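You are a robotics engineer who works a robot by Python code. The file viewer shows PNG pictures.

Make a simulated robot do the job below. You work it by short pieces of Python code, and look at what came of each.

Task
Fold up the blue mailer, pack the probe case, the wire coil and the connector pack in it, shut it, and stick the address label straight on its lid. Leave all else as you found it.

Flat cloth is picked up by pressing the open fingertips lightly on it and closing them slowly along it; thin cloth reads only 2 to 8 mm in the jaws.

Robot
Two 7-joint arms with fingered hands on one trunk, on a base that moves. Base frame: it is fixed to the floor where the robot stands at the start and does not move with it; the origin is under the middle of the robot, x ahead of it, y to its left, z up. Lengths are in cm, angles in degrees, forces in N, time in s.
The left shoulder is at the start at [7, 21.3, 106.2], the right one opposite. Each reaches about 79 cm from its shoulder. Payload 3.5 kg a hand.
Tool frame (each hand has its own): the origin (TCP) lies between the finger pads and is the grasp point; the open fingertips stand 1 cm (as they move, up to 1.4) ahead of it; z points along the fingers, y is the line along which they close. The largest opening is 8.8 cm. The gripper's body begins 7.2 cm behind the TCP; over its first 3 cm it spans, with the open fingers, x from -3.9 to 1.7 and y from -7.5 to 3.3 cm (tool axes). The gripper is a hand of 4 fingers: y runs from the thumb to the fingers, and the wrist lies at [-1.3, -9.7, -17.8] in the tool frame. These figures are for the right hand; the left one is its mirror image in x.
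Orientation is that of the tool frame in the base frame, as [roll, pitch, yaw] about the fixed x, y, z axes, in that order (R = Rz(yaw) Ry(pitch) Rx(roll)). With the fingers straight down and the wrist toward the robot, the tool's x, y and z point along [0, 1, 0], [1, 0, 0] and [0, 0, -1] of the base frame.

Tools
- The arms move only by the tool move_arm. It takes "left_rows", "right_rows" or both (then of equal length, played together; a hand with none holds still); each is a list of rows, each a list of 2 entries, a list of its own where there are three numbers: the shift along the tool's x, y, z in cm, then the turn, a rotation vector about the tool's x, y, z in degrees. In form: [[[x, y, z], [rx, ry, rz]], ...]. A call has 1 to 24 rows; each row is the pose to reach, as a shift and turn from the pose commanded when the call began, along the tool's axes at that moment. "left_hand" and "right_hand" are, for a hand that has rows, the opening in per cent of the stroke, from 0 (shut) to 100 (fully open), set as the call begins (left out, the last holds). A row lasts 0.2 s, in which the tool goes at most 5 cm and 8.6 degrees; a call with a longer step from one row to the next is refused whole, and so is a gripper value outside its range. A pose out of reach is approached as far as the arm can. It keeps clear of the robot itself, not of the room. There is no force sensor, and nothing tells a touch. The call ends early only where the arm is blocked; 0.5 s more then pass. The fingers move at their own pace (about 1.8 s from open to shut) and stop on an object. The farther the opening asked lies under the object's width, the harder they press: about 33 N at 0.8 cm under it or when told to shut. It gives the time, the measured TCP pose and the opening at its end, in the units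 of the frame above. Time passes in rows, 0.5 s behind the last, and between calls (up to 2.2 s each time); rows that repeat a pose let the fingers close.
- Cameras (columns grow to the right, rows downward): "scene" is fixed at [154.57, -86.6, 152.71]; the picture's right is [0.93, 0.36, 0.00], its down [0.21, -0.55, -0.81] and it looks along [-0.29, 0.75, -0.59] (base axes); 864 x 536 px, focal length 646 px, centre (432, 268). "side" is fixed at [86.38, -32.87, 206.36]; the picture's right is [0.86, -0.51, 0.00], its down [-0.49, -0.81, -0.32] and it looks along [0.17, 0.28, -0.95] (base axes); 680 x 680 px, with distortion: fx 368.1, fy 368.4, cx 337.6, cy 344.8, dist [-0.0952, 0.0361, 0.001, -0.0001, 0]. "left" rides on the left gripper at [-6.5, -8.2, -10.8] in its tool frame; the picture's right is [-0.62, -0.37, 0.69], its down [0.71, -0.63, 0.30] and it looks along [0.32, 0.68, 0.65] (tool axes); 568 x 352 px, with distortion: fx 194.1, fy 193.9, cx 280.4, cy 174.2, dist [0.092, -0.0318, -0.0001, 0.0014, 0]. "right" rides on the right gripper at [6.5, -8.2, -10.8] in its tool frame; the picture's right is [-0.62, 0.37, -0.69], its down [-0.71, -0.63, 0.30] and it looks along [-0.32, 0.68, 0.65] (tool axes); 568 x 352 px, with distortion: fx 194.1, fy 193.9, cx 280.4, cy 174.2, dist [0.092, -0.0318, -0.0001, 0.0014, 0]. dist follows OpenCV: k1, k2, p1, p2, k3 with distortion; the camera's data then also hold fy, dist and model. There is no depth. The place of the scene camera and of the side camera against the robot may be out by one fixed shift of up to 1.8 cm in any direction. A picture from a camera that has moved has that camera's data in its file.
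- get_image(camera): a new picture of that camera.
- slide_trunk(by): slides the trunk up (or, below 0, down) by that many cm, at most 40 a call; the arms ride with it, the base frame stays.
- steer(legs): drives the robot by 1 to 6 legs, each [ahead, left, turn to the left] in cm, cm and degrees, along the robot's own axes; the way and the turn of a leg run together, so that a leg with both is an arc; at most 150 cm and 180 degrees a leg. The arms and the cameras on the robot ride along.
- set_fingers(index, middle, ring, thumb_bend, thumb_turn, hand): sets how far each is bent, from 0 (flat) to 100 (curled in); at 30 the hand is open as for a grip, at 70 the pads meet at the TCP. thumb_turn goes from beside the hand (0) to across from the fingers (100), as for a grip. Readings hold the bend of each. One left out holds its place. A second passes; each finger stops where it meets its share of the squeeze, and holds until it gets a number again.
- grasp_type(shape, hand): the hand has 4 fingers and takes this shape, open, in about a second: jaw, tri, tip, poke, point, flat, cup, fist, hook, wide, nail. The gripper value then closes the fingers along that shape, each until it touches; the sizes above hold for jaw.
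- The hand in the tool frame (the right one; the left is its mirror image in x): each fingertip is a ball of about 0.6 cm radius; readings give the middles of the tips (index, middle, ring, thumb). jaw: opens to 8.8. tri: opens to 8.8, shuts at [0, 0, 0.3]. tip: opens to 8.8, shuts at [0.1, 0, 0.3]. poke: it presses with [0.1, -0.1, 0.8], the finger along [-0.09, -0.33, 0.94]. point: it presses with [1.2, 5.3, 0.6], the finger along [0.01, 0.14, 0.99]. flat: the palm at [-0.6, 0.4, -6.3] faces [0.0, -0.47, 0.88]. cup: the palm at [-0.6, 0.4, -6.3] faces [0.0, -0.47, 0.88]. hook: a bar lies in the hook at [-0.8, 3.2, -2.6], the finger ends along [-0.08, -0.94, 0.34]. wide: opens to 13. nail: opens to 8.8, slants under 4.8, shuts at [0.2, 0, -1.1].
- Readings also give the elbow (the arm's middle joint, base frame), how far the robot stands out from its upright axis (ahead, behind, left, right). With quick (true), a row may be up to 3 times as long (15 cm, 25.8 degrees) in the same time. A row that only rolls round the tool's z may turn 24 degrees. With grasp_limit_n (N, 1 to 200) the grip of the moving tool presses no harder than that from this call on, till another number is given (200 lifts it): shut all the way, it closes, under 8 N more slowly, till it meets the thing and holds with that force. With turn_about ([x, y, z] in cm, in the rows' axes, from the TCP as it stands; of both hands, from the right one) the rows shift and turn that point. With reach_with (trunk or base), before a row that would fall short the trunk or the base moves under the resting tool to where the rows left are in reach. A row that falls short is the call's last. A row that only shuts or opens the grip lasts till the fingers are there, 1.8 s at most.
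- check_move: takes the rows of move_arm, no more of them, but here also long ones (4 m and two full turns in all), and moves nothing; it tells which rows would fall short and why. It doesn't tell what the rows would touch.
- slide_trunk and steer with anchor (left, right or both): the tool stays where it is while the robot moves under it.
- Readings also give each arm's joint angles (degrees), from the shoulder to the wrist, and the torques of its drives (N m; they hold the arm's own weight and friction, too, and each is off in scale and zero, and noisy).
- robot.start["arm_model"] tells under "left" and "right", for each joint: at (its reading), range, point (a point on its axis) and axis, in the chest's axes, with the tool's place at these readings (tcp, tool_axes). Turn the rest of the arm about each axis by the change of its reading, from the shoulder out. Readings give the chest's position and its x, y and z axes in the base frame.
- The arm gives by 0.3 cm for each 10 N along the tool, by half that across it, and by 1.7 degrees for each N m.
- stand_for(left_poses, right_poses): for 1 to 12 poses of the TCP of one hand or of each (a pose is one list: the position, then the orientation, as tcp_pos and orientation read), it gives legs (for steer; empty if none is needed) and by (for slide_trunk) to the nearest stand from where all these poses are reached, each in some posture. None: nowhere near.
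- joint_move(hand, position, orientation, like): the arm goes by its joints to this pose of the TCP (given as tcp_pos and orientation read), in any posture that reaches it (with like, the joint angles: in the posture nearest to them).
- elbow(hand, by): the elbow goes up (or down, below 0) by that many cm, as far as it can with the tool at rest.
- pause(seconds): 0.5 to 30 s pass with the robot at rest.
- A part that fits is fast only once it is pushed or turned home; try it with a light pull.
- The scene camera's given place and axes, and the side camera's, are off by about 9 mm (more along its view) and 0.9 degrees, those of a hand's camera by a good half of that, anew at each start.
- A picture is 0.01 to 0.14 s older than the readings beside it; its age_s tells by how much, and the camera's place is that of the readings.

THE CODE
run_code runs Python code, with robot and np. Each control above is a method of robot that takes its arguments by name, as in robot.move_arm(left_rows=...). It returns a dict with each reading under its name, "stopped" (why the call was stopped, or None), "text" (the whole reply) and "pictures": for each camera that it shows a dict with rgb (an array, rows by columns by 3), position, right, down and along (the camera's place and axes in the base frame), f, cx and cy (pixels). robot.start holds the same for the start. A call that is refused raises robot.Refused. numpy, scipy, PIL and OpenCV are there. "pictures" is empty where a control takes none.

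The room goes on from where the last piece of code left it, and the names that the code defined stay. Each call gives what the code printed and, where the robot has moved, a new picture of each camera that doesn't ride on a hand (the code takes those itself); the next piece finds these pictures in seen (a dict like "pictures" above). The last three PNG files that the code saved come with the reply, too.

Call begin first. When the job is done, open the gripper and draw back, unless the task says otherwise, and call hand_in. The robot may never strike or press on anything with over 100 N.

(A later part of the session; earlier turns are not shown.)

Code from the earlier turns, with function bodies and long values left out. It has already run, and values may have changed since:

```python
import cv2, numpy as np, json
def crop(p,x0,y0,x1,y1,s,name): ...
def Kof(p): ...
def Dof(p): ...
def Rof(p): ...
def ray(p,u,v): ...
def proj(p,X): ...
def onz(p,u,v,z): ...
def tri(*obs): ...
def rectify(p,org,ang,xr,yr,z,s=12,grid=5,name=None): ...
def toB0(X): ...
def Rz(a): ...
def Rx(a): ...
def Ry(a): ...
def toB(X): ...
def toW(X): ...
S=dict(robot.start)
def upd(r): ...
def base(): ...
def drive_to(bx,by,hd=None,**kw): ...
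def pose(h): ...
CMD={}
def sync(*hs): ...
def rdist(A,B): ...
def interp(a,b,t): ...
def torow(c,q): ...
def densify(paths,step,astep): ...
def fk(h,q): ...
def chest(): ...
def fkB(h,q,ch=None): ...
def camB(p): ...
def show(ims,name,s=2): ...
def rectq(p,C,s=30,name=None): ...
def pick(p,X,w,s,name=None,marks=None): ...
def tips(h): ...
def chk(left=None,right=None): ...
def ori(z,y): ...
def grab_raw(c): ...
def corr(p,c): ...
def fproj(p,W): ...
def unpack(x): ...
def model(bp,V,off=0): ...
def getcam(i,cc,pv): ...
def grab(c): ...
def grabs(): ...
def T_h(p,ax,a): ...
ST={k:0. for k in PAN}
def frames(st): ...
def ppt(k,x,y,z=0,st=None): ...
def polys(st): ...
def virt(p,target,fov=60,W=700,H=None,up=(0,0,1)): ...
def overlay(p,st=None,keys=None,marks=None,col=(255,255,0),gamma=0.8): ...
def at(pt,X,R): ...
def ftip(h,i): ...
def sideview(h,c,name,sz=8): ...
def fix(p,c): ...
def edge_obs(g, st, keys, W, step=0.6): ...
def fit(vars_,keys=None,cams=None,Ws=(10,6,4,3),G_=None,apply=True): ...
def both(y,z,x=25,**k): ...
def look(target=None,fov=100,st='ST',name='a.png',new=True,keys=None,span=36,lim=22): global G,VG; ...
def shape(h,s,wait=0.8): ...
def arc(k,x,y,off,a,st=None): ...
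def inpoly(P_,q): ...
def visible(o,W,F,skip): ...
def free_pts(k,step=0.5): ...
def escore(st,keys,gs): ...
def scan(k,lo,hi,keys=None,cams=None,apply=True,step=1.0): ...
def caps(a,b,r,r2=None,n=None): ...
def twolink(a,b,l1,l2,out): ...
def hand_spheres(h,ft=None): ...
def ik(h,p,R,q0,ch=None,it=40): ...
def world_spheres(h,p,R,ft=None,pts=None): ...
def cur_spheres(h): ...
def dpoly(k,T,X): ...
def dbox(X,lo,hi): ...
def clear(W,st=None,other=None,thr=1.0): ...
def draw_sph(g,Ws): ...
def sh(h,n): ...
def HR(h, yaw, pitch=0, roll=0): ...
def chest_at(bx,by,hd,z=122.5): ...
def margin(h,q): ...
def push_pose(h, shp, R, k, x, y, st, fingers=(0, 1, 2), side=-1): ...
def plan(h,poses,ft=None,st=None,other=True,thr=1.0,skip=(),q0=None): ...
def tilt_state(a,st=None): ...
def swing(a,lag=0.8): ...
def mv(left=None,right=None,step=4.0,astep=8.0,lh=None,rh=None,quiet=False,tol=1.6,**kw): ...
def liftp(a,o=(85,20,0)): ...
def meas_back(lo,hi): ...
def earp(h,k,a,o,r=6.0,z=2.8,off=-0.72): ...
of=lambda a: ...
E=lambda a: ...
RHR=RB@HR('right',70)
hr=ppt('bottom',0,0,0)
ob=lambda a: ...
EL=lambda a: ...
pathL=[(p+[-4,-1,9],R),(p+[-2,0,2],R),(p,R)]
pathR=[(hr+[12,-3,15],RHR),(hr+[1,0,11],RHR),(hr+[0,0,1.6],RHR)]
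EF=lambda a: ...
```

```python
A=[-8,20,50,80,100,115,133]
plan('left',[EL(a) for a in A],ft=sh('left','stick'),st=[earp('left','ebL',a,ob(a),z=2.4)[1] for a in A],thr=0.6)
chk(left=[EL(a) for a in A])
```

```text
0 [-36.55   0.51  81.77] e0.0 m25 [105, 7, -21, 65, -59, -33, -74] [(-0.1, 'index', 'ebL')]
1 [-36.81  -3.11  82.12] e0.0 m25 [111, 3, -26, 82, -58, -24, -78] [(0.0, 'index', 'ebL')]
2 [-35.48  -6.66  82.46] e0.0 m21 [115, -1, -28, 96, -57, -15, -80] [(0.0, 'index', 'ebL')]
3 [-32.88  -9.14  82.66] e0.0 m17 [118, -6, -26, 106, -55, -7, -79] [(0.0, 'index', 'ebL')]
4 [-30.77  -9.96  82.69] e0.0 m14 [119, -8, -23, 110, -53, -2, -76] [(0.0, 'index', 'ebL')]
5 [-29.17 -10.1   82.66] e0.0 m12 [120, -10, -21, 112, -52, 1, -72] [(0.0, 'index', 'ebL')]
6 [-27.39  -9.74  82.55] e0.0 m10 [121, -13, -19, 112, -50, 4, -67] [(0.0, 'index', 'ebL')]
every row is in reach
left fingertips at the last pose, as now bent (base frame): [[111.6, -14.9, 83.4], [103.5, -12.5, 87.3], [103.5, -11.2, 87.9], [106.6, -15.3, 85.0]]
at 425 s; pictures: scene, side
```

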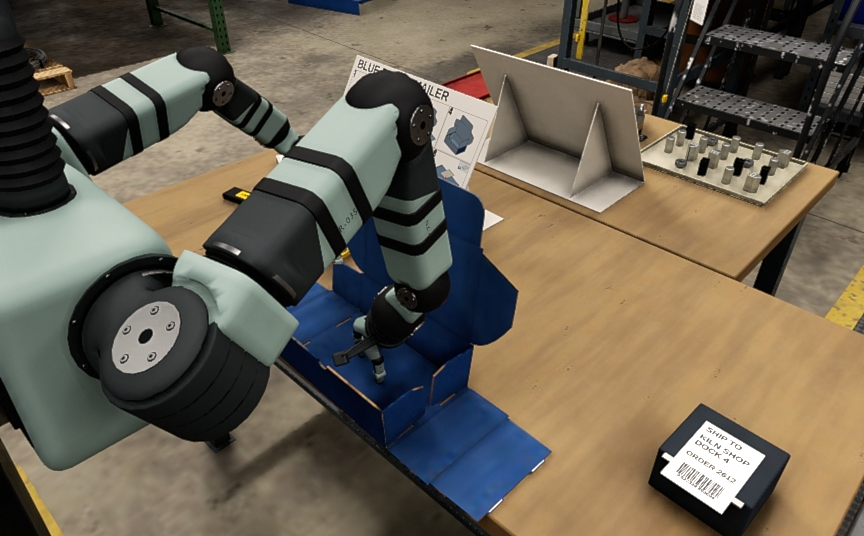

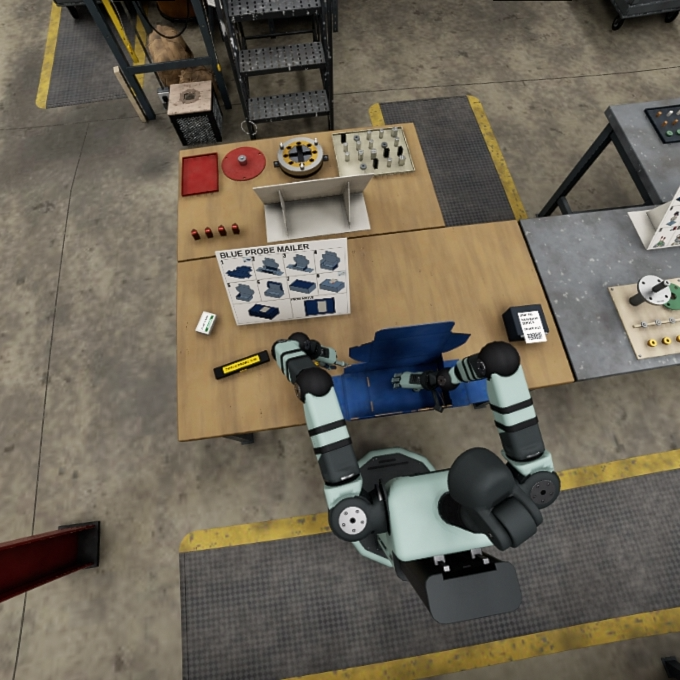

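```python
mv(left=[EL(a) for a in range(-8,130,6)]+[EL(133)]*3)
ST['ebL']=132
look([-22,-8,84],name='a.png')
mv(left=[EL(a) for a in range(126,50,-9)])
ST['ebL']=90
G=grabs(); scan('ebL',70,115)
look([-22,-8,84],name='b.png',new=False)
```

```text
left at [-27.39  -9.72  82.52] err [-0.01  0.02 -0.03] ang 0.3 q [121.2, -11.4, -17.5, 112.6, -47.7, 3.5, -67.5]
left at [-35.36  -6.94  82.49] err [-0.16  0.13 -0.01] ang 0.1 q [115.9, -1.3, -26.8, 98.2, -55.8, -14.0, -81.1]
scan ebL [(97.0, 73), (90.0, 62)] med 29
at 433 s; pictures: scene, side, a.png, b.png
```

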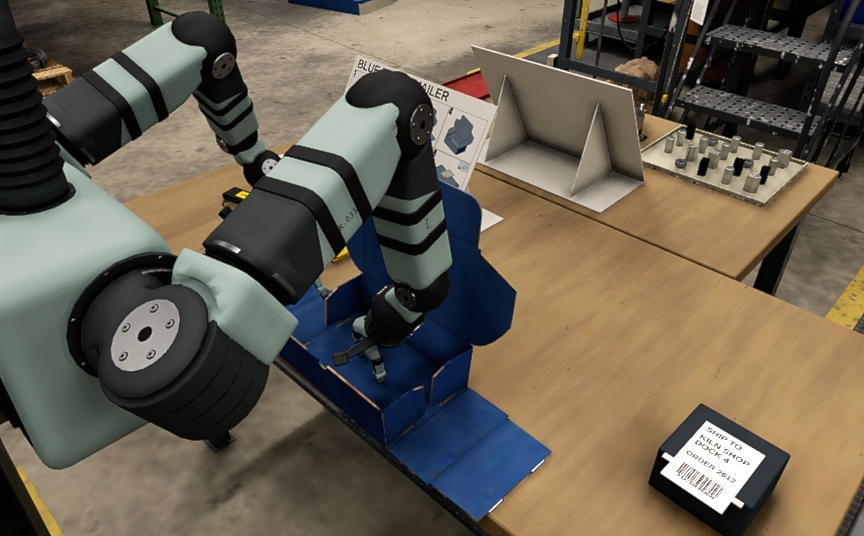

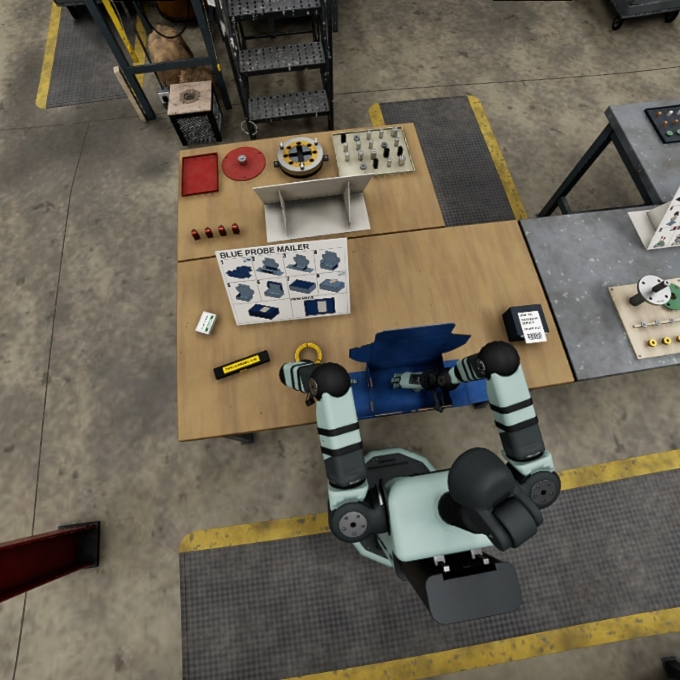

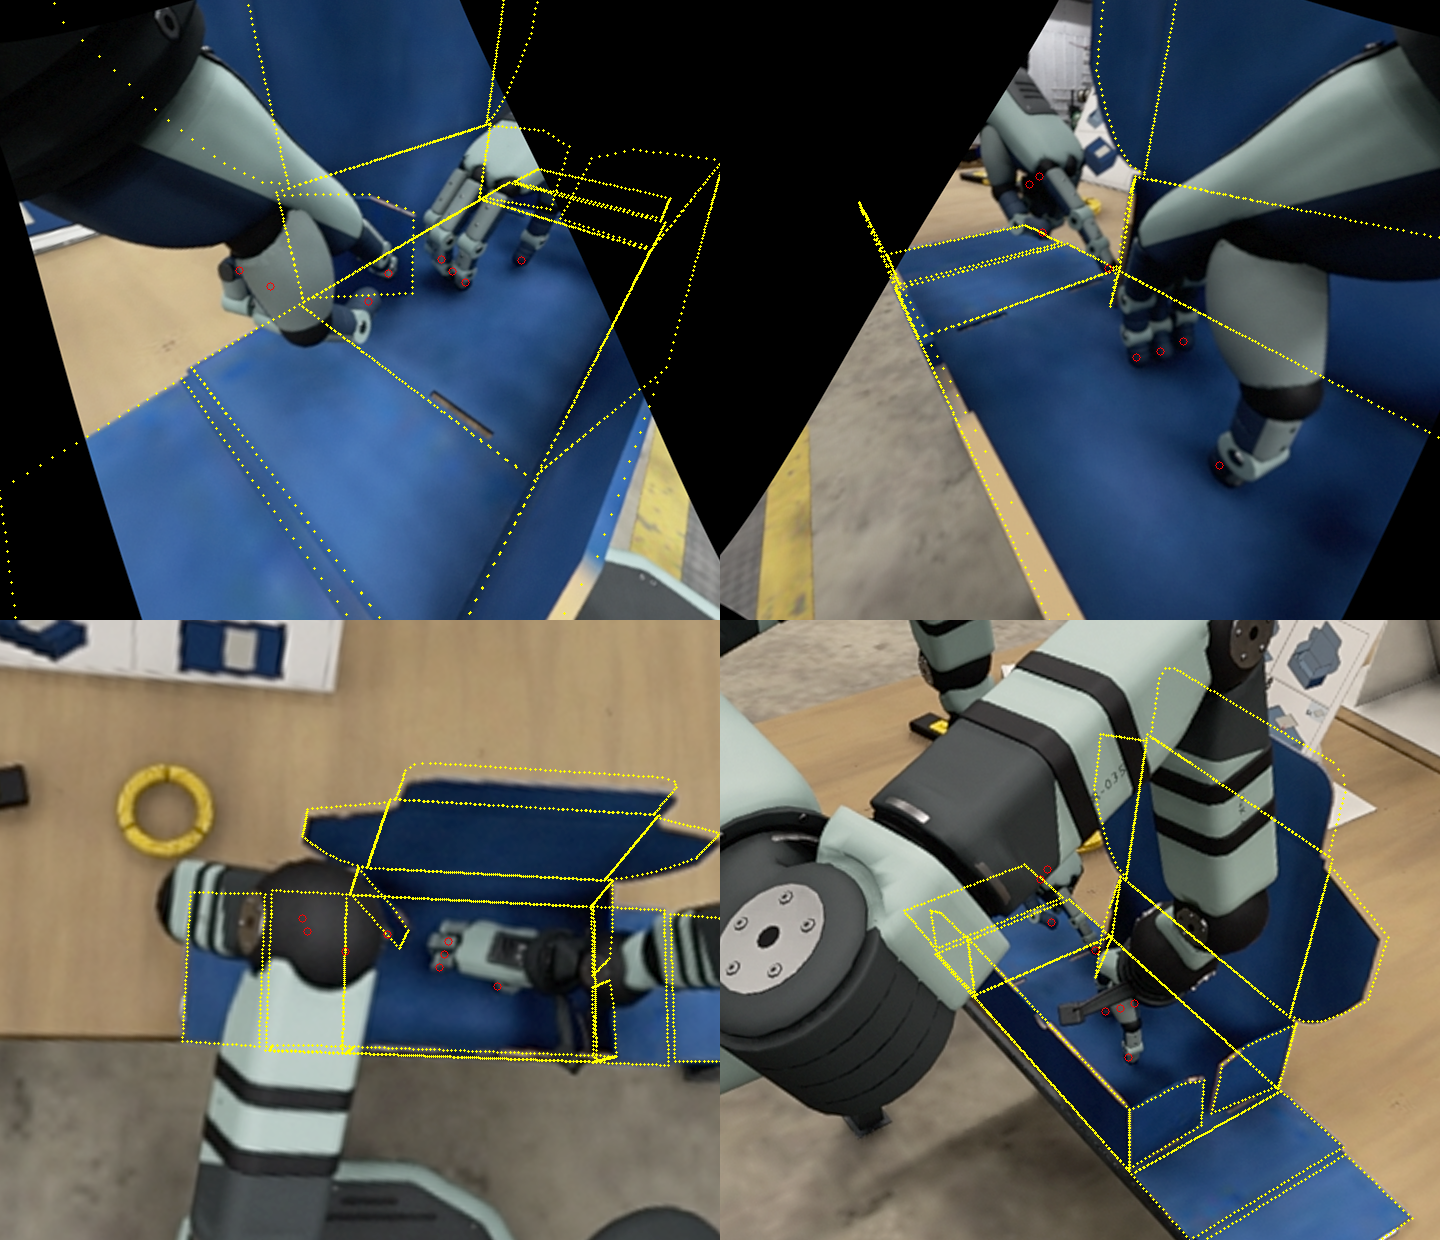

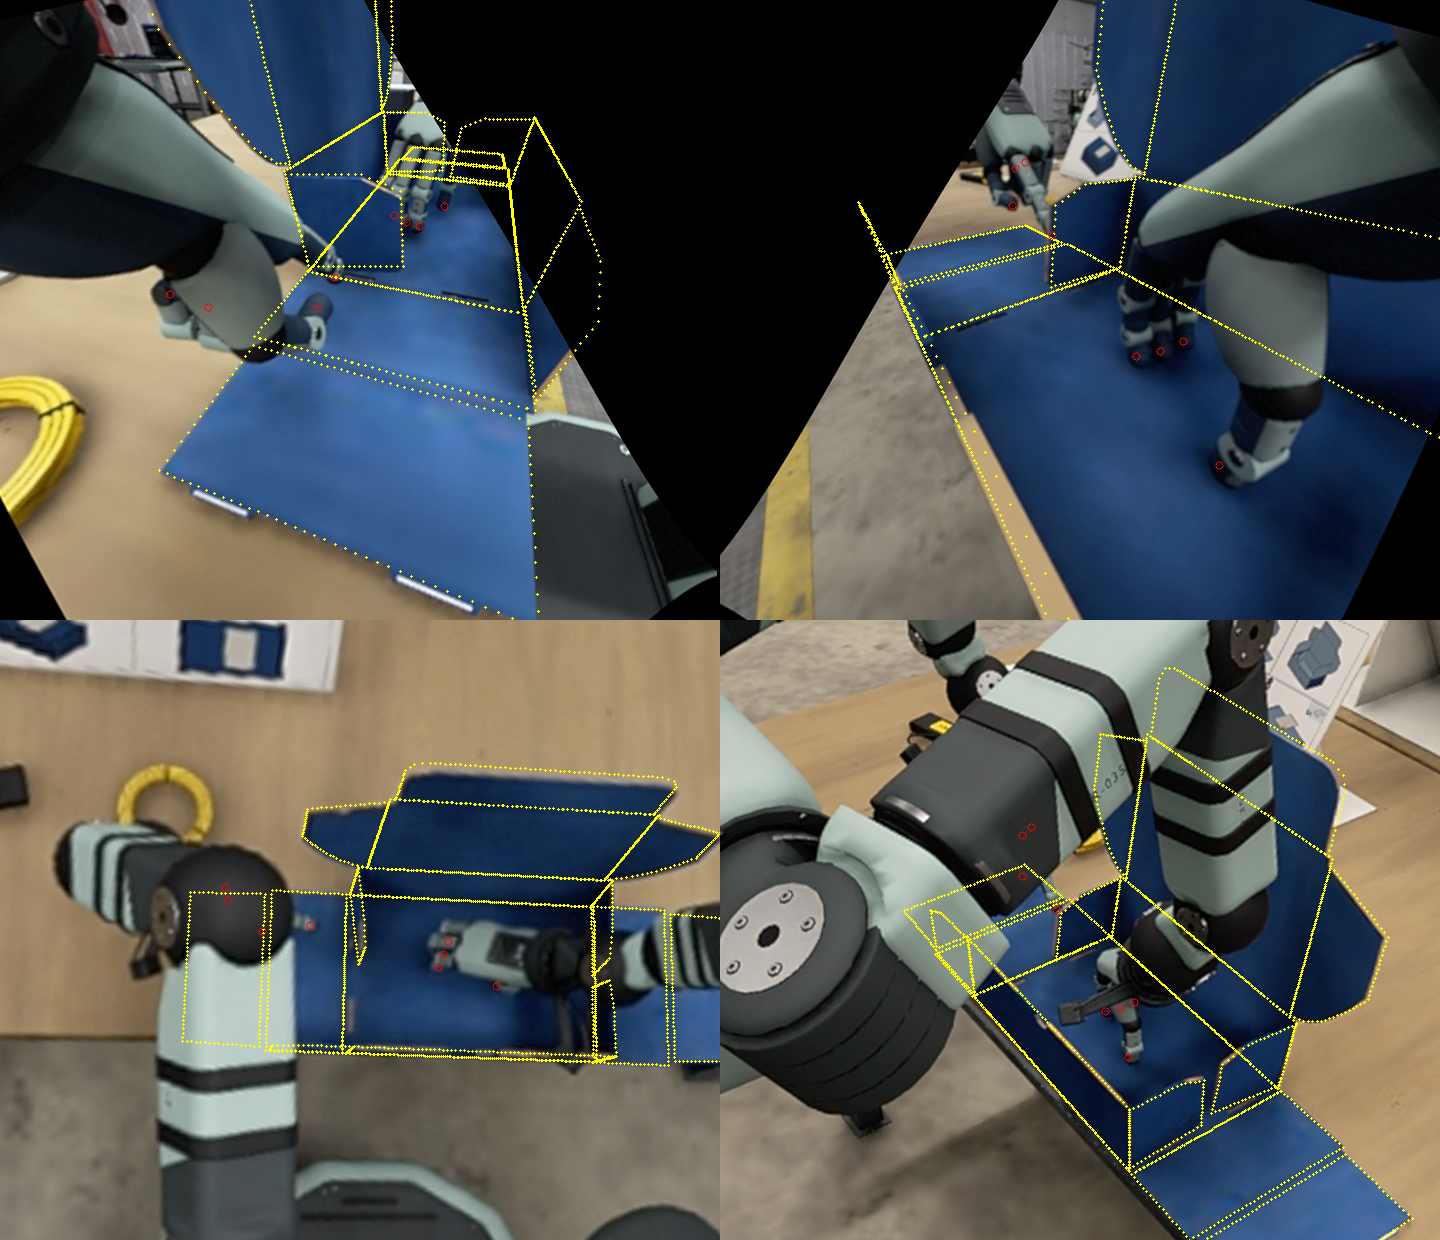

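```python
fit(['x','y','th','back','ebL'])
p,R=CMD['left']
mv(left=[(p+[-3,0,4],R),(p+[-6,-3,12],Rz(ST['th'])@HR('left',55,-8))])
A=[-16,10,40,70,100,133]
for bx,by,z in ((-14,-62,116.3),(-14,-65,116.3),(-9,-63,116.3),(-9,-66,116.3),(-14,-65,121),(-9,-63,121),(-18,-66,118)):
    ch=chest_at(bx,by,90,z); q=np.array(S['left_joint angles'],float); out=[]
    for a in A:
        q,e,_=ik('left',*EF(a),q,ch=ch); out.append((round(e,1),int(margin('left',q)),int(q[3])))
    q,e,_=ik('right',*CMD['right'],np.array(S['right_joint angles'],float),ch=ch)
    print(bx,by,z,out,'R',round(e,1),int(margin('right',q)),int(q[3]))
```

```text
fit {'x': -10.13, 'y': -12.02, 'th': -1.1, 'back': 84.16, 'ebL': 94.62} rms 0.64 {'back': 17, 'siL': 50, 'flL': 43, 'ebL': 9, 'soL': 31, 'front': 11, 'efL': 17, 'bottom': 6, 'siR': 34, 'flR': 10, 'tuck': 34, 'soR': 30, 'ebR': 9, 'lid': 2}
left at [-41.24 -10.07  94.57] err [-0.04 -0.01  0.07] ang 0.4 q [140.5, 1.3, -37.8, 120.0, -54.1, -13.0, -67.7]
-14 -62 116.3 [(np.float64(0.0), 9, 134), (np.float64(0.0), 19, 124), (np.float64(0.0), 24, 113), (np.float64(0.0), 21, 103), (np.float64(0.0), 18, 96), (np.float64(0.0), 14, 92)] R 0.0 14 97
-14 -65 116.3 [(np.float64(0.0), 15, 128), (np.float64(0.0), 24, 118), (np.float64(0.0), 23, 106), (np.float64(0.0), 22, 95), (np.float64(0.0), 19, 87), (np.float64(0.0), 16, 82)] R 0.0 15 89
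-9 -63 116.3 [(np.float64(0.0), 15, 128), (np.float64(0.0), 25, 118), (np.float64(0.0), 31, 107), (np.float64(0.0), 28, 97), (np.float64(0.0), 25, 90), (np.float64(0.0), 20, 87)] R 0.0 9 91
-9 -66 116.3 [(np.float64(0.0), 21, 122), (np.float64(0.0), 31, 112), (np.float64(0.0), 31, 99), (np.float64(0.0), 29, 88), (np.float64(0.0), 26, 81), (np.float64(0.0), 22, 77)] R 0.0 10 82
-14 -65 121 [(np.float64(0.0), 21, 122), (np.float64(0.0), 27, 112), (np.float64(0.0), 25, 100), (np.float64(0.0), 23, 89), (np.float64(0.0), 20, 81), (np.float64(0.0), 17, 76)] R 0.0 15 82
-9 -63 121 [(np.float64(0.0), 21, 122), (np.float64(0.0), 31, 112), (np.float64(0.0), 32, 101), (np.float64(0.0), 30, 91), (np.float64(0.0), 26, 85), (np.float64(0.0), 22, 82)] R 0.0 9 84
-18 -66 118 [(np.float64(0.0), 17, 126), (np.float64(0.0), 19, 116), (np.float64(0.0), 18, 103), (np.float64(0.0), 17, 91), (np.float64(0.0), 15, 82), (np.float64(0.0), 12, 76)] R 0.0 20 85
at 435 s; pictures: scene, side
```

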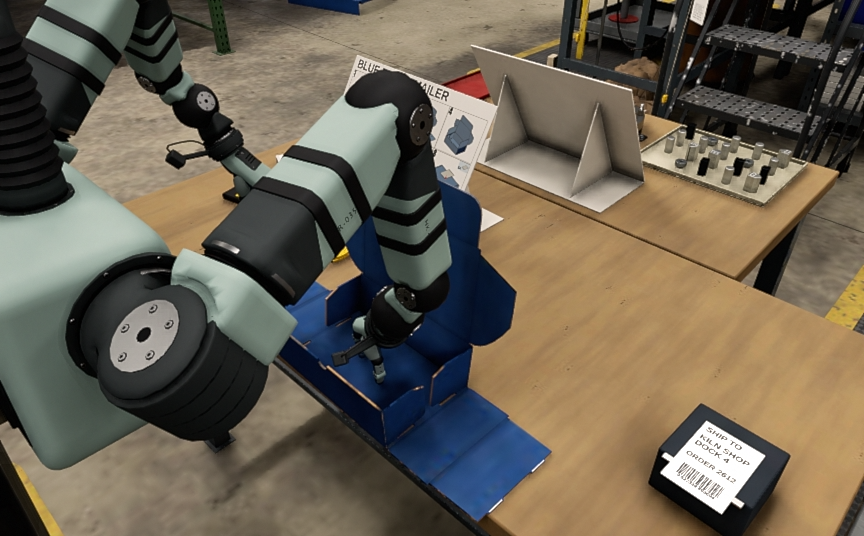

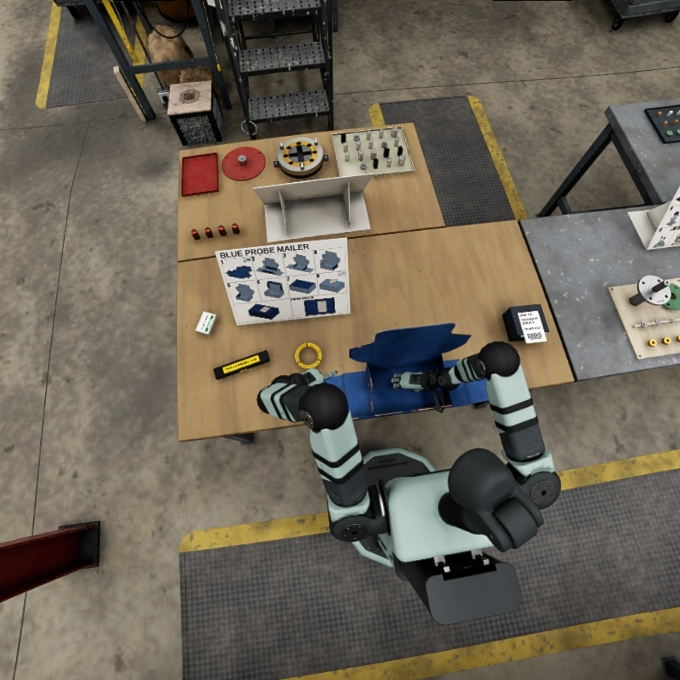

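```python
mv(right=(hr+[0,0,2.2],RHR))
drive_to(-13,-65.5,anchor='right'); sync()
print(pose('right')[0],pose('left')[0],chest()[0])
pL=[(EF(-16)[0]+[-4,-2,9],EF(-16)[1]),(EF(-16)[0]+[-1,-1,2],EF(-16)[1]),EF(-16)]
plan('left',pL,ft=sh('left','stick'))
A=[-8,20,50,80,100,115,131]
chk(left=pL+[EF(a) for a in A])
plan('left',[EF(a) for a in A],ft=sh('left','stick'),st=[earp('left','efL',a,of(a),z=2.4)[1] for a in A],thr=0.6)
```

```text
right at [-10.07 -12.17  82.49] err [ 0.01 -0.09 -0.11] ang 0.2 q [122.7, -10.0, 1.0, 119.3, -37.0, 17.1, -64.3]
base [-12.91 -65.17  89.86]
[-10.14 -11.97  82.54] [-40.   -19.9   94.56] [-12.8  -60.74 116.45]
0 [-39.74 -28.74  90.89] e0.0 m4 [139, 5, -43, 139, -54, -1, -85] []
1 [-36.74 -27.74  83.89] e0.0 m9 [124, 6, -31, 134, -52, 13, -83] []
2 [-35.74 -26.74  81.89] e0.0 m13 [120, 5, -28, 130, -51, 16, -80] []
every row is in reach
left fingertips at the last pose, as now bent (base frame): [[108.5, -21.3, 83.0], [102.1, -15.9, 87.0], [102.6, -14.7, 87.5], [103.8, -19.7, 84.7]]
0 [-36.17 -25.64  81.92] e0.0 m16 [120, 5, -29, 127, -52, 13, -79] [(0.0, 'index', 'efL')]
1 [-36.69 -21.62  82.02] e0.0 m26 [119, 4, -28, 116, -51, 3, -77] [(0.0, 'index', 'efL')]
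2 [-35.54 -17.64  82.12] e0.0 m25 [118, 2, -26, 105, -52, -6, -75] [(0.0, 'index', 'efL')]
3 [-33.04 -14.75  82.17] e0.0 m22 [115, 0, -23, 95, -52, -12, -74] [(0.0, 'index', 'efL')]
4 [-30.96 -13.67  82.18] e0.0 m20 [114, -2, -21, 90, -52, -16, -74] [(0.0, 'index', 'efL')]
5 [-29.36 -13.34  82.17] e0.0 m18 [114, -4, -20, 88, -53, -18, -74] [(0.0, 'index', 'efL')]
6 [-27.75 -13.42  82.15] e0.0 m16 [113, -6, -20, 87, -53, -20, -76] [(0.0, 'index', 'efL')]
at 439 s; pictures: scene, side
```

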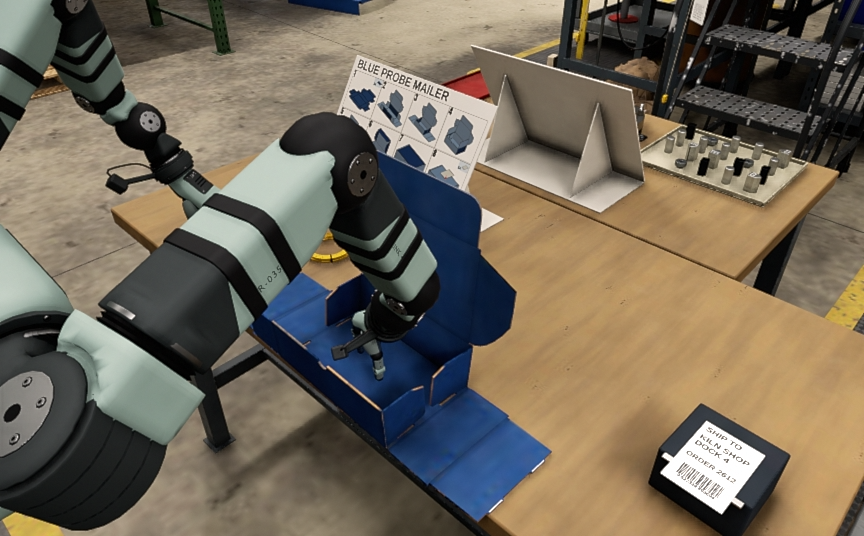

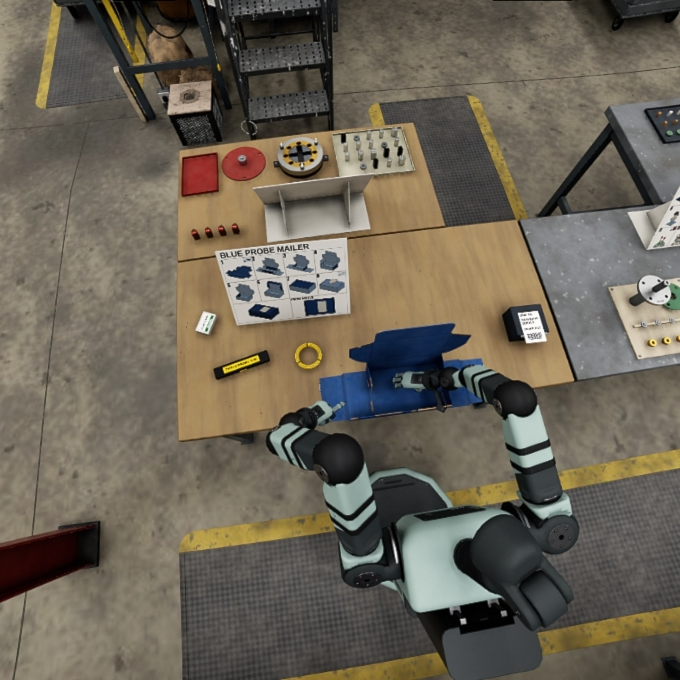

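```python
mv(right=[(hr+[0,0,1.2],RHR),(hr+[0,0,0.1],RHR)],step=0.6)
mv(left=pL,step=3)
mv(left=[EF(a) for a in range(-10,128,6)]+[EF(131)]*3)
ST['efL']=130
look([-22,-12,84],name='a.png')
mv(left=[EF(a) for a in range(126,50,-9)])
ST['efL']=90
G=grabs(); scan('efL',70,115)
look([-22,-12,84],name='b.png',new=False)
```

```text
right at [-10.05 -11.99  81.22] err [0.03 0.08 0.72] ang 0.2 q [114.4, -8.9, 0.4, 92.5, -34.6, 1.4, -54.2]
left at [-35.86 -26.72  81.95] err [-0.12  0.02  0.06] ang 0.3 q [120.5, 5.5, -27.5, 130.7, -50.5, 16.3, -80.1]
left at [-27.83 -13.46  81.99] err [-0.08 -0.03 -0.16] ang 0.3 q [113.0, -7.4, -21.2, 86.9, -55.1, -18.6, -74.4]
left at [-35.47 -17.29  82.18] err [-0.19 -0.11  0.05] ang 0.3 q [117.6, 1.0, -26.3, 104.2, -52.3, -5.9, -74.9]
scan efL [(98.0, 51), (81.0, 18)] med 20
at 452 s; pictures: scene, side, a.png, b.png
```

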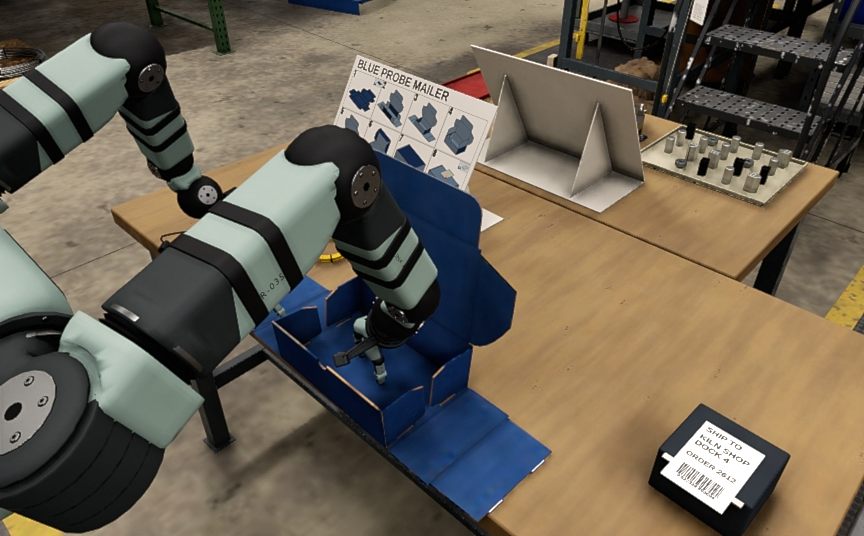

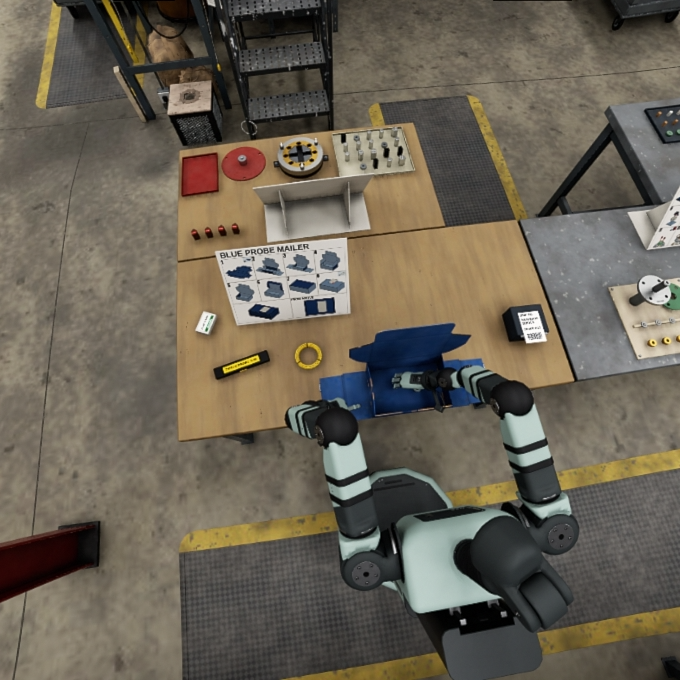

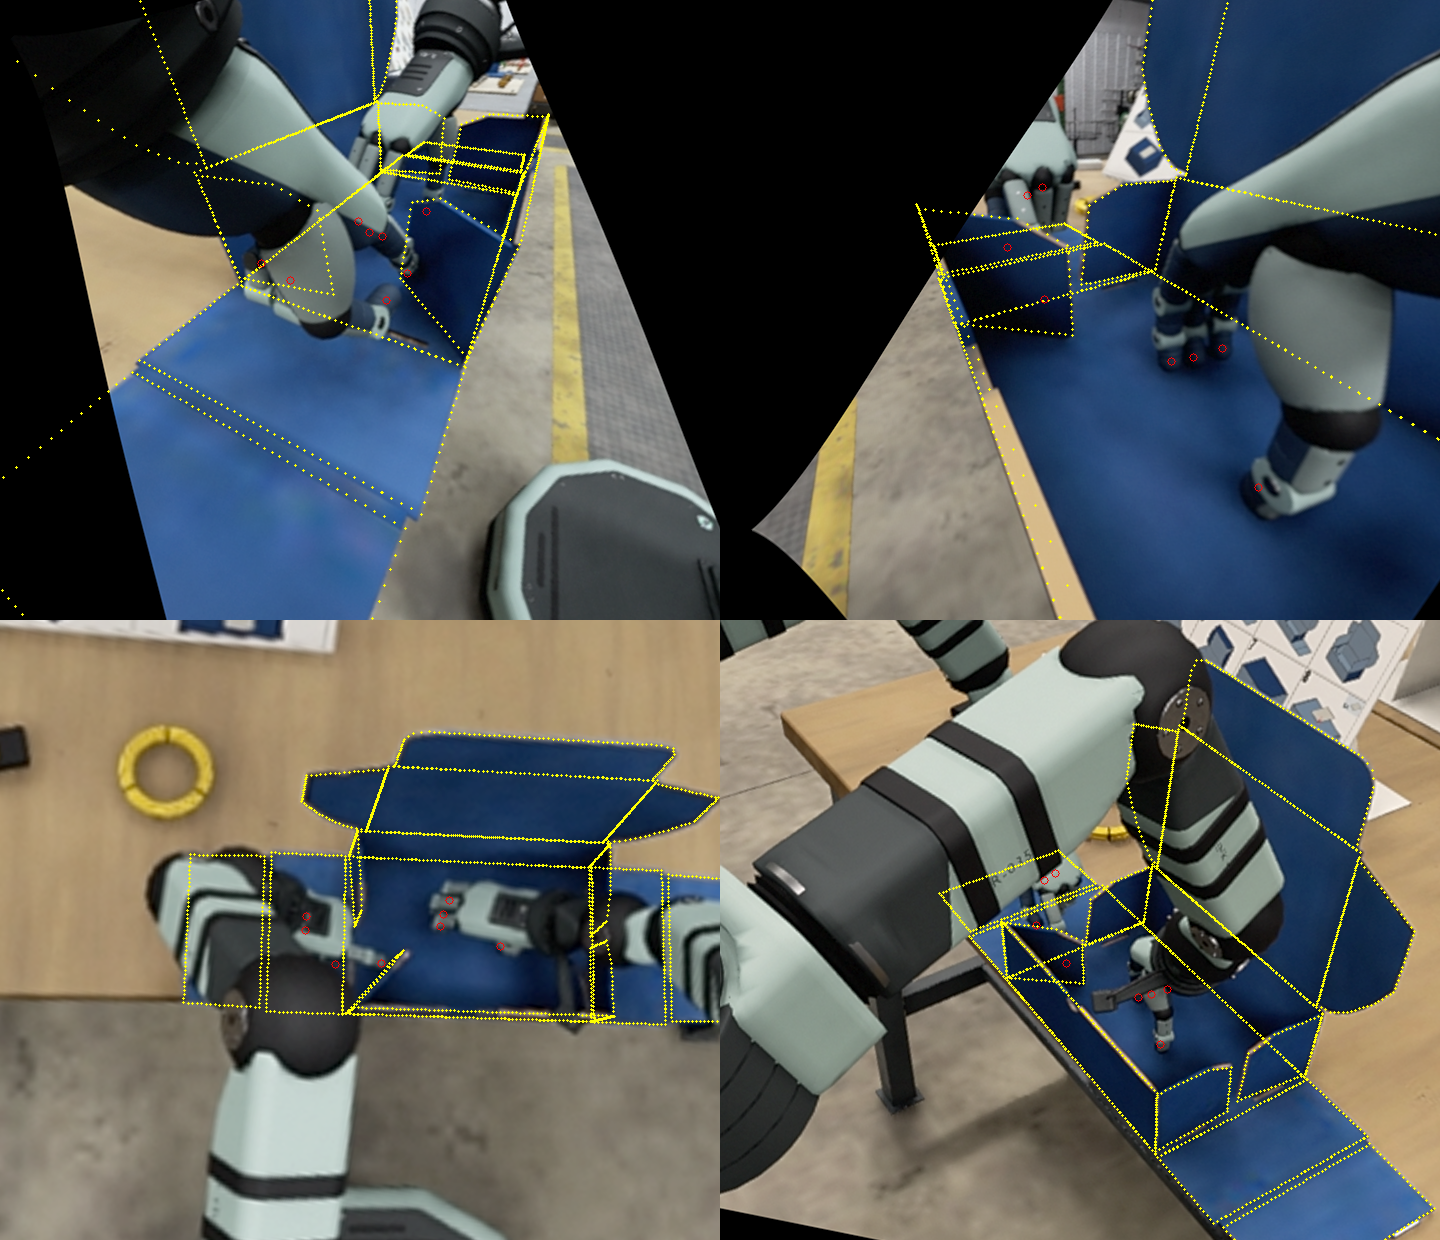

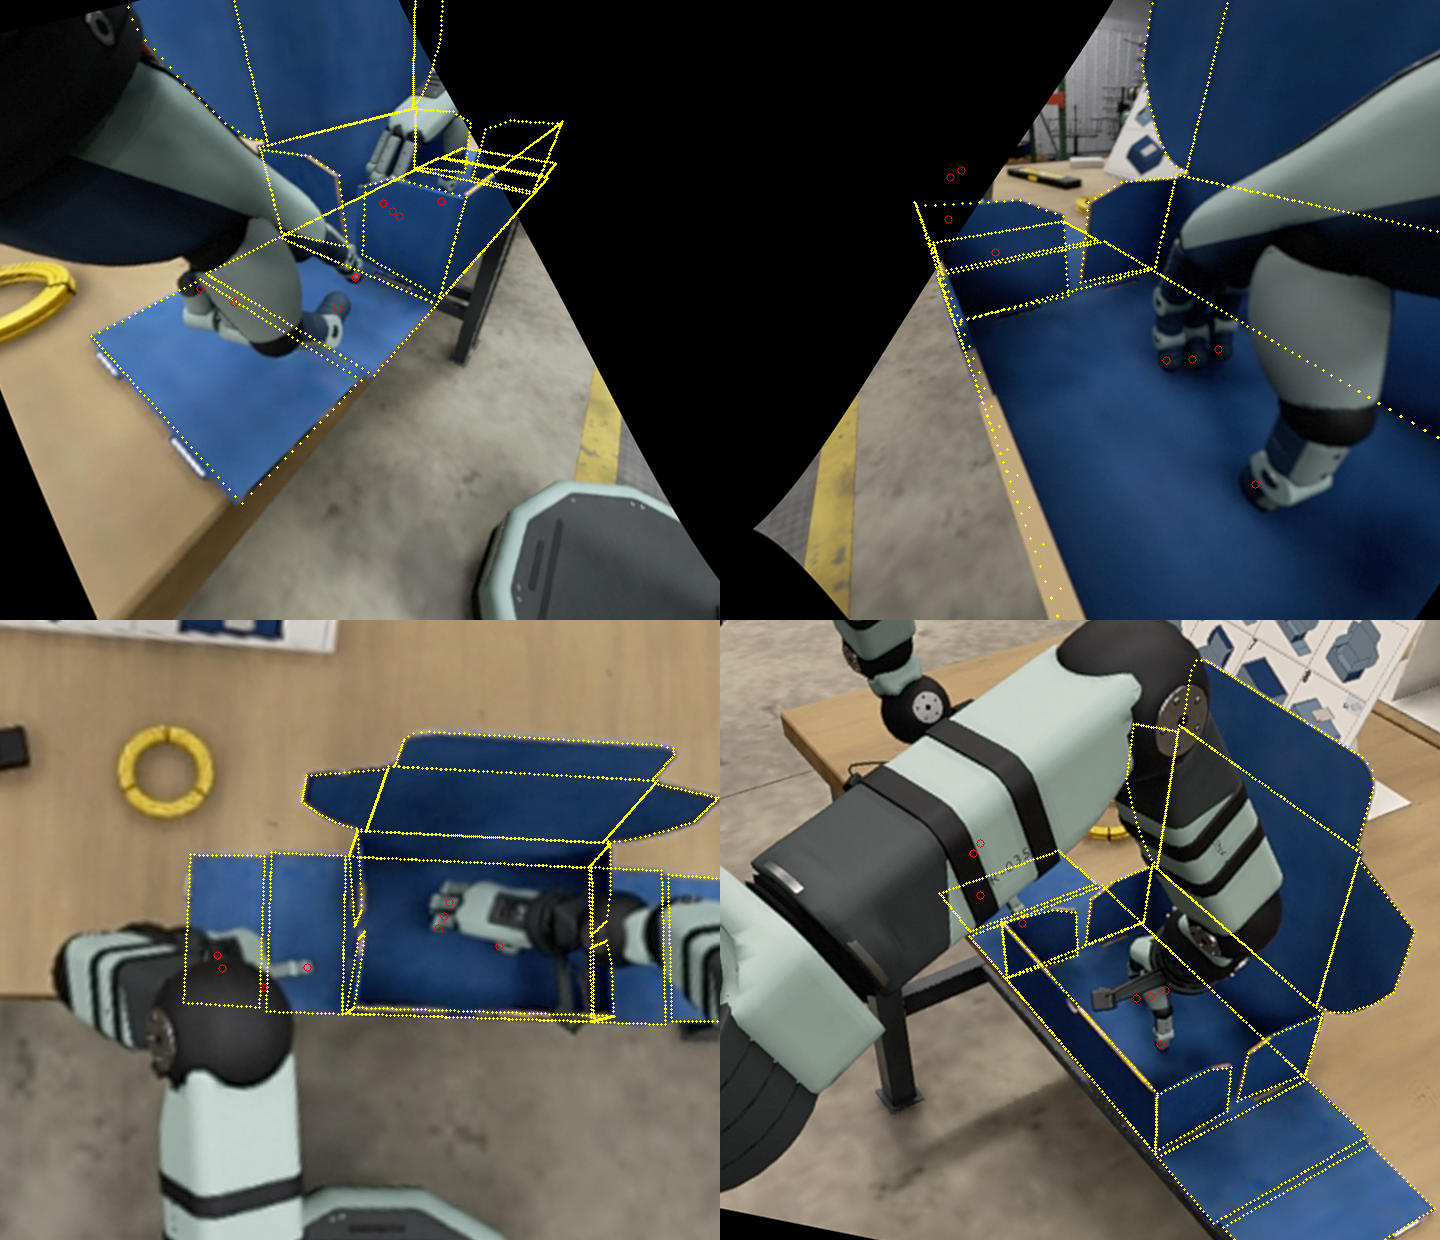

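```python
p,R=CMD['left']
mv(left=[(p+[-3,0,3],R),([-33,-12,93],HR('left',75,-5))])
shape('left','jaw')
mv(left=([-27,-9.5,93.5],HR('left',70,5)),lh=100)
G=grabs(); fit(['x','y','th','back','ebL','efL','front'])
look([-22,-12,86],name='a.png',new=False,fov=60,span=18)
RP=Rz(-1)@HR('right',90,0,15)
yw=ST['y']-8.2
pp=[at([0.25,0,0.15],[ST['x'],y,z],RP) for y,z in ((-14,82.2),(yw+1.8,81.8),(yw+0.8,81.8),(yw+0.8-2.3,81.8))]
plan('right',pp,ft=sh('right','jaw'),thr=1.5)
chk(right=pp)
```

```text
left at [-33.02 -11.85  93.03] err [-0.02  0.15  0.03] ang 0.1 q [130.5, 0.4, -24.9, 96.3, -56.6, -21.8, -62.8]
left at [-26.87  -9.52  93.73] err [ 0.13 -0.02  0.23] ang 0.2 q [129.3, 1.8, -16.9, 95.3, -55.8, -13.8, -57.1]
fit {'x': -10.18, 'y': -12.0, 'th': -1.09, 'back': 84.18, 'ebL': 95.48, 'efL': 96.99, 'front': 86.68} rms 0.67 {'back': 22, 'siL': 31, 'front': 26, 'siR': 50, 'flR': 9, 'efL': 33, 'ebL': 18, 'tuck': 68, 'flL': 7, 'soL': 46, 'bottom': 6, 'lid': 2, 'soR': 32, 'ebR': 11, 'sbL': 1}
0 [-10.17 -13.72  82.28] e0.0 m19 [105, -4, 2, 70, -47, -34, -53] [(0.6, 'ring', 'bottom'), (0.7, 'middle', 'bottom'), (1.0, 'ring', 'table'), (1.1, 'index', 'bottom'), (1.1, 'middle', 'table')]
1 [-10.17 -18.11  81.88] e0.0 m15 [110, -7, -1, 84, -47, -24, -58] [(0.2, 'ring', 'bottom'), (0.3, 'middle', 'bottom'), (0.6, 'ring', 'table'), (0.7, 'index', 'bottom'), (0.7, 'middle', 'table')]
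2 [-10.17 -19.11  81.88] e0.0 m15 [111, -8, -2, 87, -47, -23, -59] [(-0.1, 'index', 'front'), (0.2, 'ring', 'bottom'), (0.3, 'middle', 'bottom'), (0.4, 'thumb', 'front'), (0.6, 'ring', 'table')]
3 [-10.17 -21.41  81.88] e0.0 m13 [113, -9, -2, 94, -47, -19, -61] [(-1.2, 'thumb', 'front'), (-0.8, 'index', 'front'), (-0.7, 'middle', 'front'), (0.1, 'palm', 'front'), (0.2, 'ring', 'bottom')]
every row is in reach
right fingertips at the last pose, as now bent (base frame): [[111.7, -30.0, 81.7], [112.1, -28.7, 81.4], [112.7, -27.4, 81.3], [117.8, -31.9, 81.5]]
at 459 s; pictures: scene, side, a.png
```

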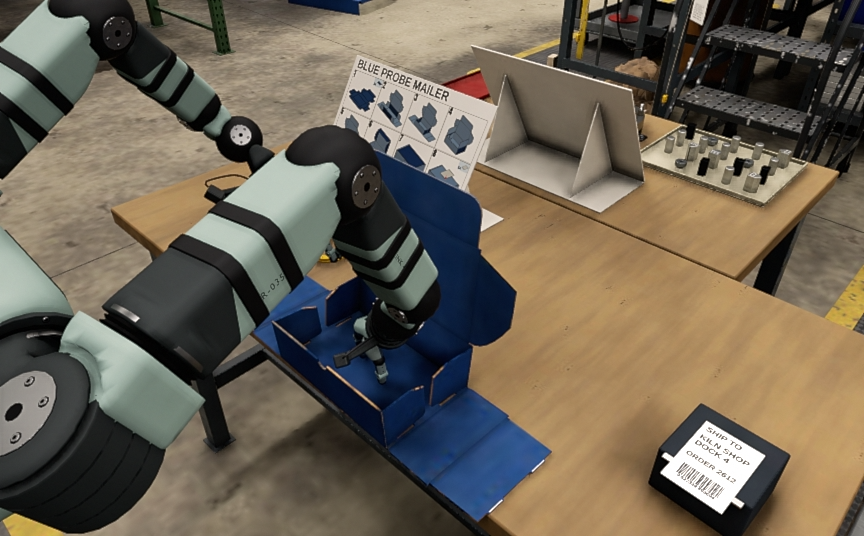

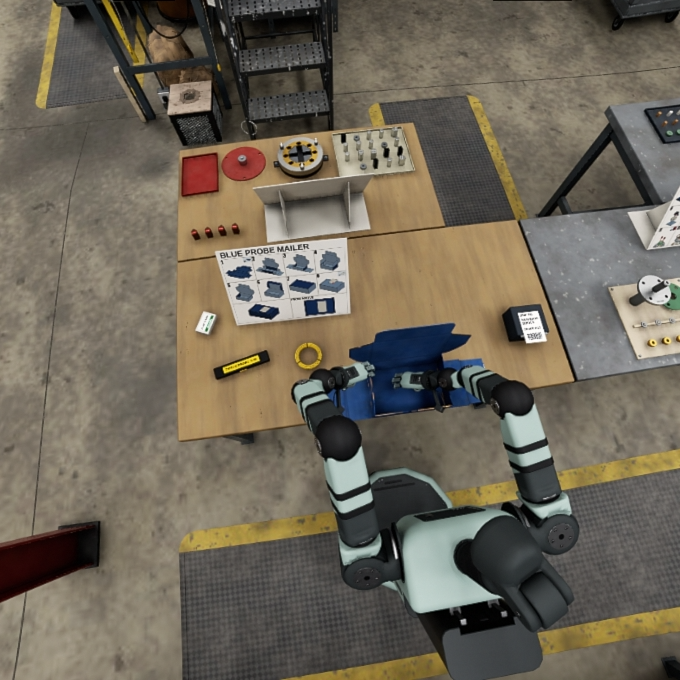

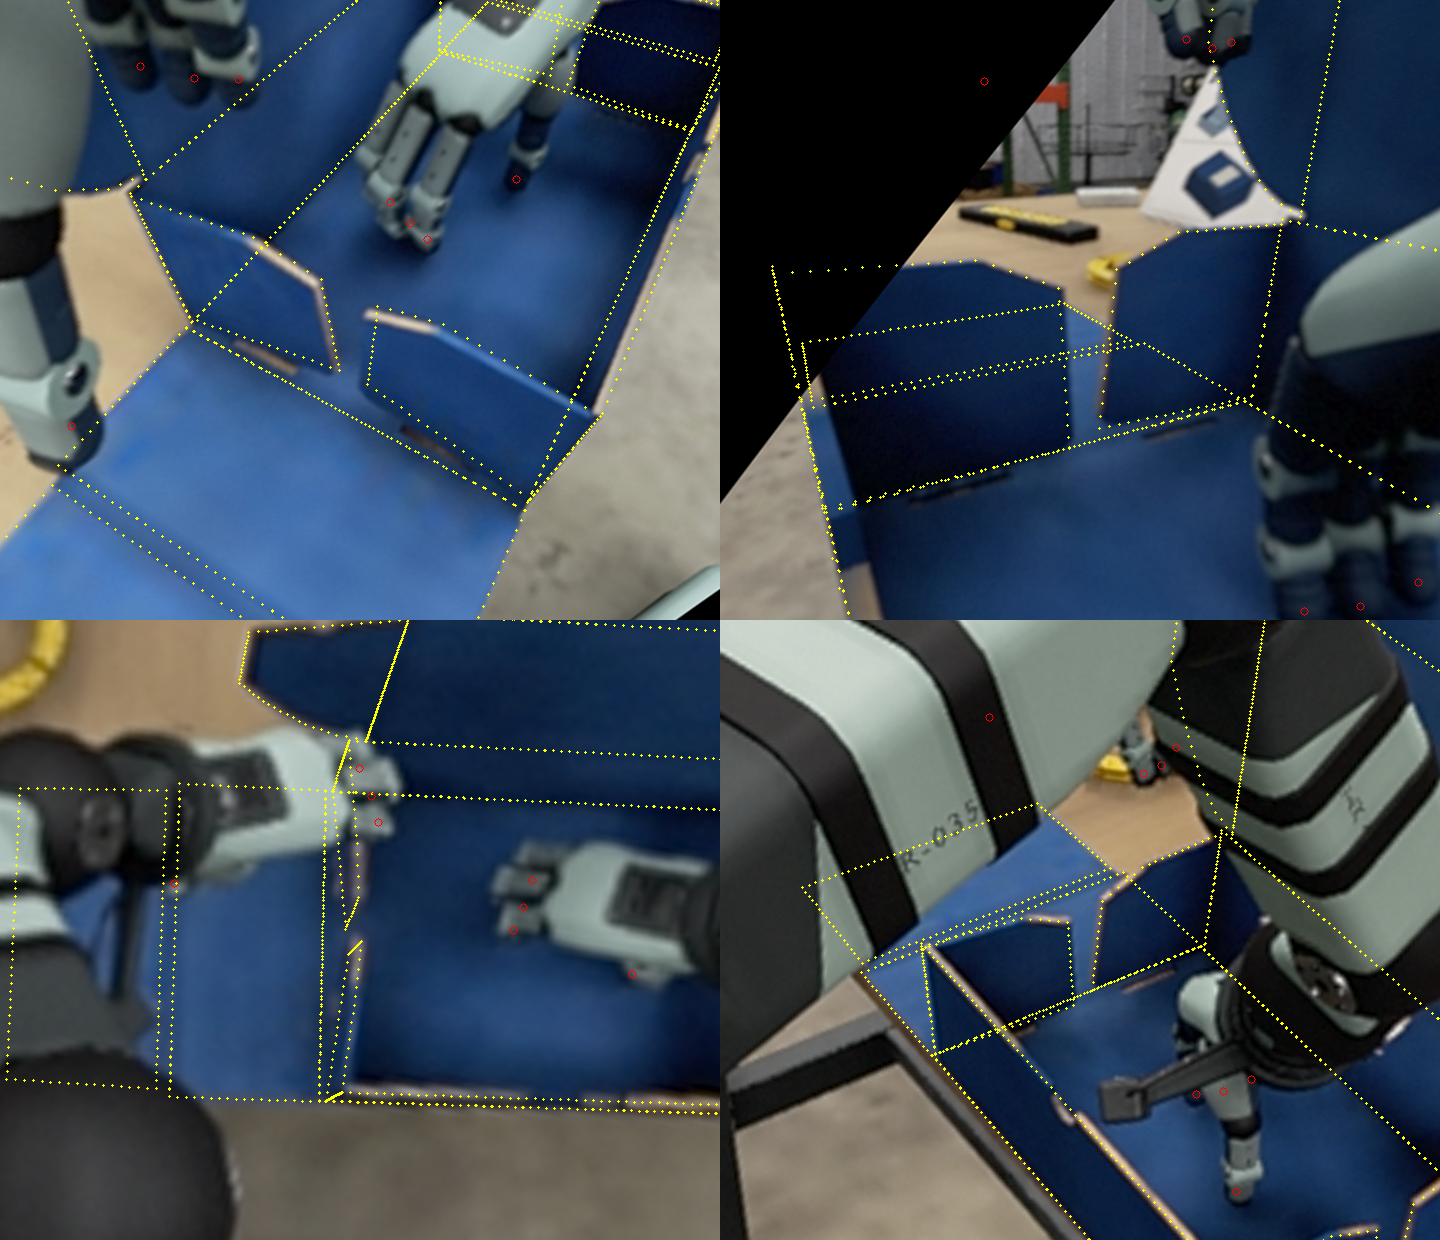

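```python
def bx(x,y,z): return ppt('bottom',x,y,z)
RL=Rz(ST['th'])@HR('left',88,0)
mid=sh('left','jaw')[1]
f=lambda x,z:at(mid,bx(x,0.2,z),RL)
pp=[f(-10.3,11),f(-10.3,3.2)]
plan('left',pp+[f(-15,3.2)],ft=sh('left','jaw'),thr=1.0)
mv(left=pp,step=2.5)
mv(left=[f(-15.0,3.2)],step=0.8)
G=grabs(); scan('ebL',45,90); scan('efL',45,90)
look([-22,-12,86],name='a.png',new=False,fov=60,span=18)
mv(left=[f(-10.3,3.2),f(-10.3,11)],step=1.5)
mv(left=([-27,-9.5,93.5],HR('left',70,5)))
G=grabs(); scan('ebL',75,105); scan('efL',75,105); fit(['x','y','th','back','ebL','efL','front'])
look([-22,-12,86],name='b.png',new=False,fov=60,span=18)
```

```text
0 [-25.46 -12.58  91.7 ] e0.0 m20 [126, -3, -17, 91, -60, -23, -67] []
1 [-25.46 -12.58  83.9 ] e0.0 m21 [114, -2, -16, 86, -57, -18, -71] [(-0.4, 'index', 'efL'), (-0.3, 'ring', 'ebL')]
2 [-30.16 -12.49  83.9 ] e0.0 m24 [113, 4, -20, 84, -59, -21, -74] []
left at [-25.46 -12.6   84.09] err [-0.   -0.03  0.19] ang 0.2 q [114.2, -2.6, -17.1, 87.1, -57.4, -16.8, -71.0]
left at [-30.18 -12.51  83.84] err [-0.02 -0.02 -0.06] ang 0.2 q [113.0, 2.9, -20.7, 84.7, -60.4, -20.6, -74.0]
scan ebL [(69.0, 45), (62.0, 41), (85.0, 28)] med 28
scan efL [(62.0, 42), (58.0, 40), (73.0, 19)] med 18
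left at [-25.5  -12.63  91.8 ] err [-0.05 -0.05  0.1 ] ang 0.2 q [126.3, -3.3, -17.9, 92.6, -60.0, -22.8, -66.9]
left at [-27.18  -9.59  93.52] err [-0.18 -0.09  0.02] ang 0.2 q [129.2, 2.5, -16.6, 95.2, -55.6, -14.4, -57.5]
scan ebL [(80.0, 71), (75.0, 65), (102.0, 19)] med 25
scan efL [(75.0, 51), (105.0, 10), (101.0, 10)] med 15
fit {'x': -10.15, 'y': -12.02, 'th': -1.11, 'back': 84.03, 'ebL': 79.11, 'efL': 75.0, 'front': 88.94} rms 0.81 {'back': 23, 'siL': 28, 'front': 28, 'flR': 27, 'lid': 7, 'efL': 9, 'bottom': 9, 'tuck': 74, 'ebL': 22, 'flL': 12, 'soL': 53, 'siR': 49, 'soR': 34, 'ebR': 13, 'sbL': 1}
at 472 s; pictures: scene, side, a.png, b.png
```

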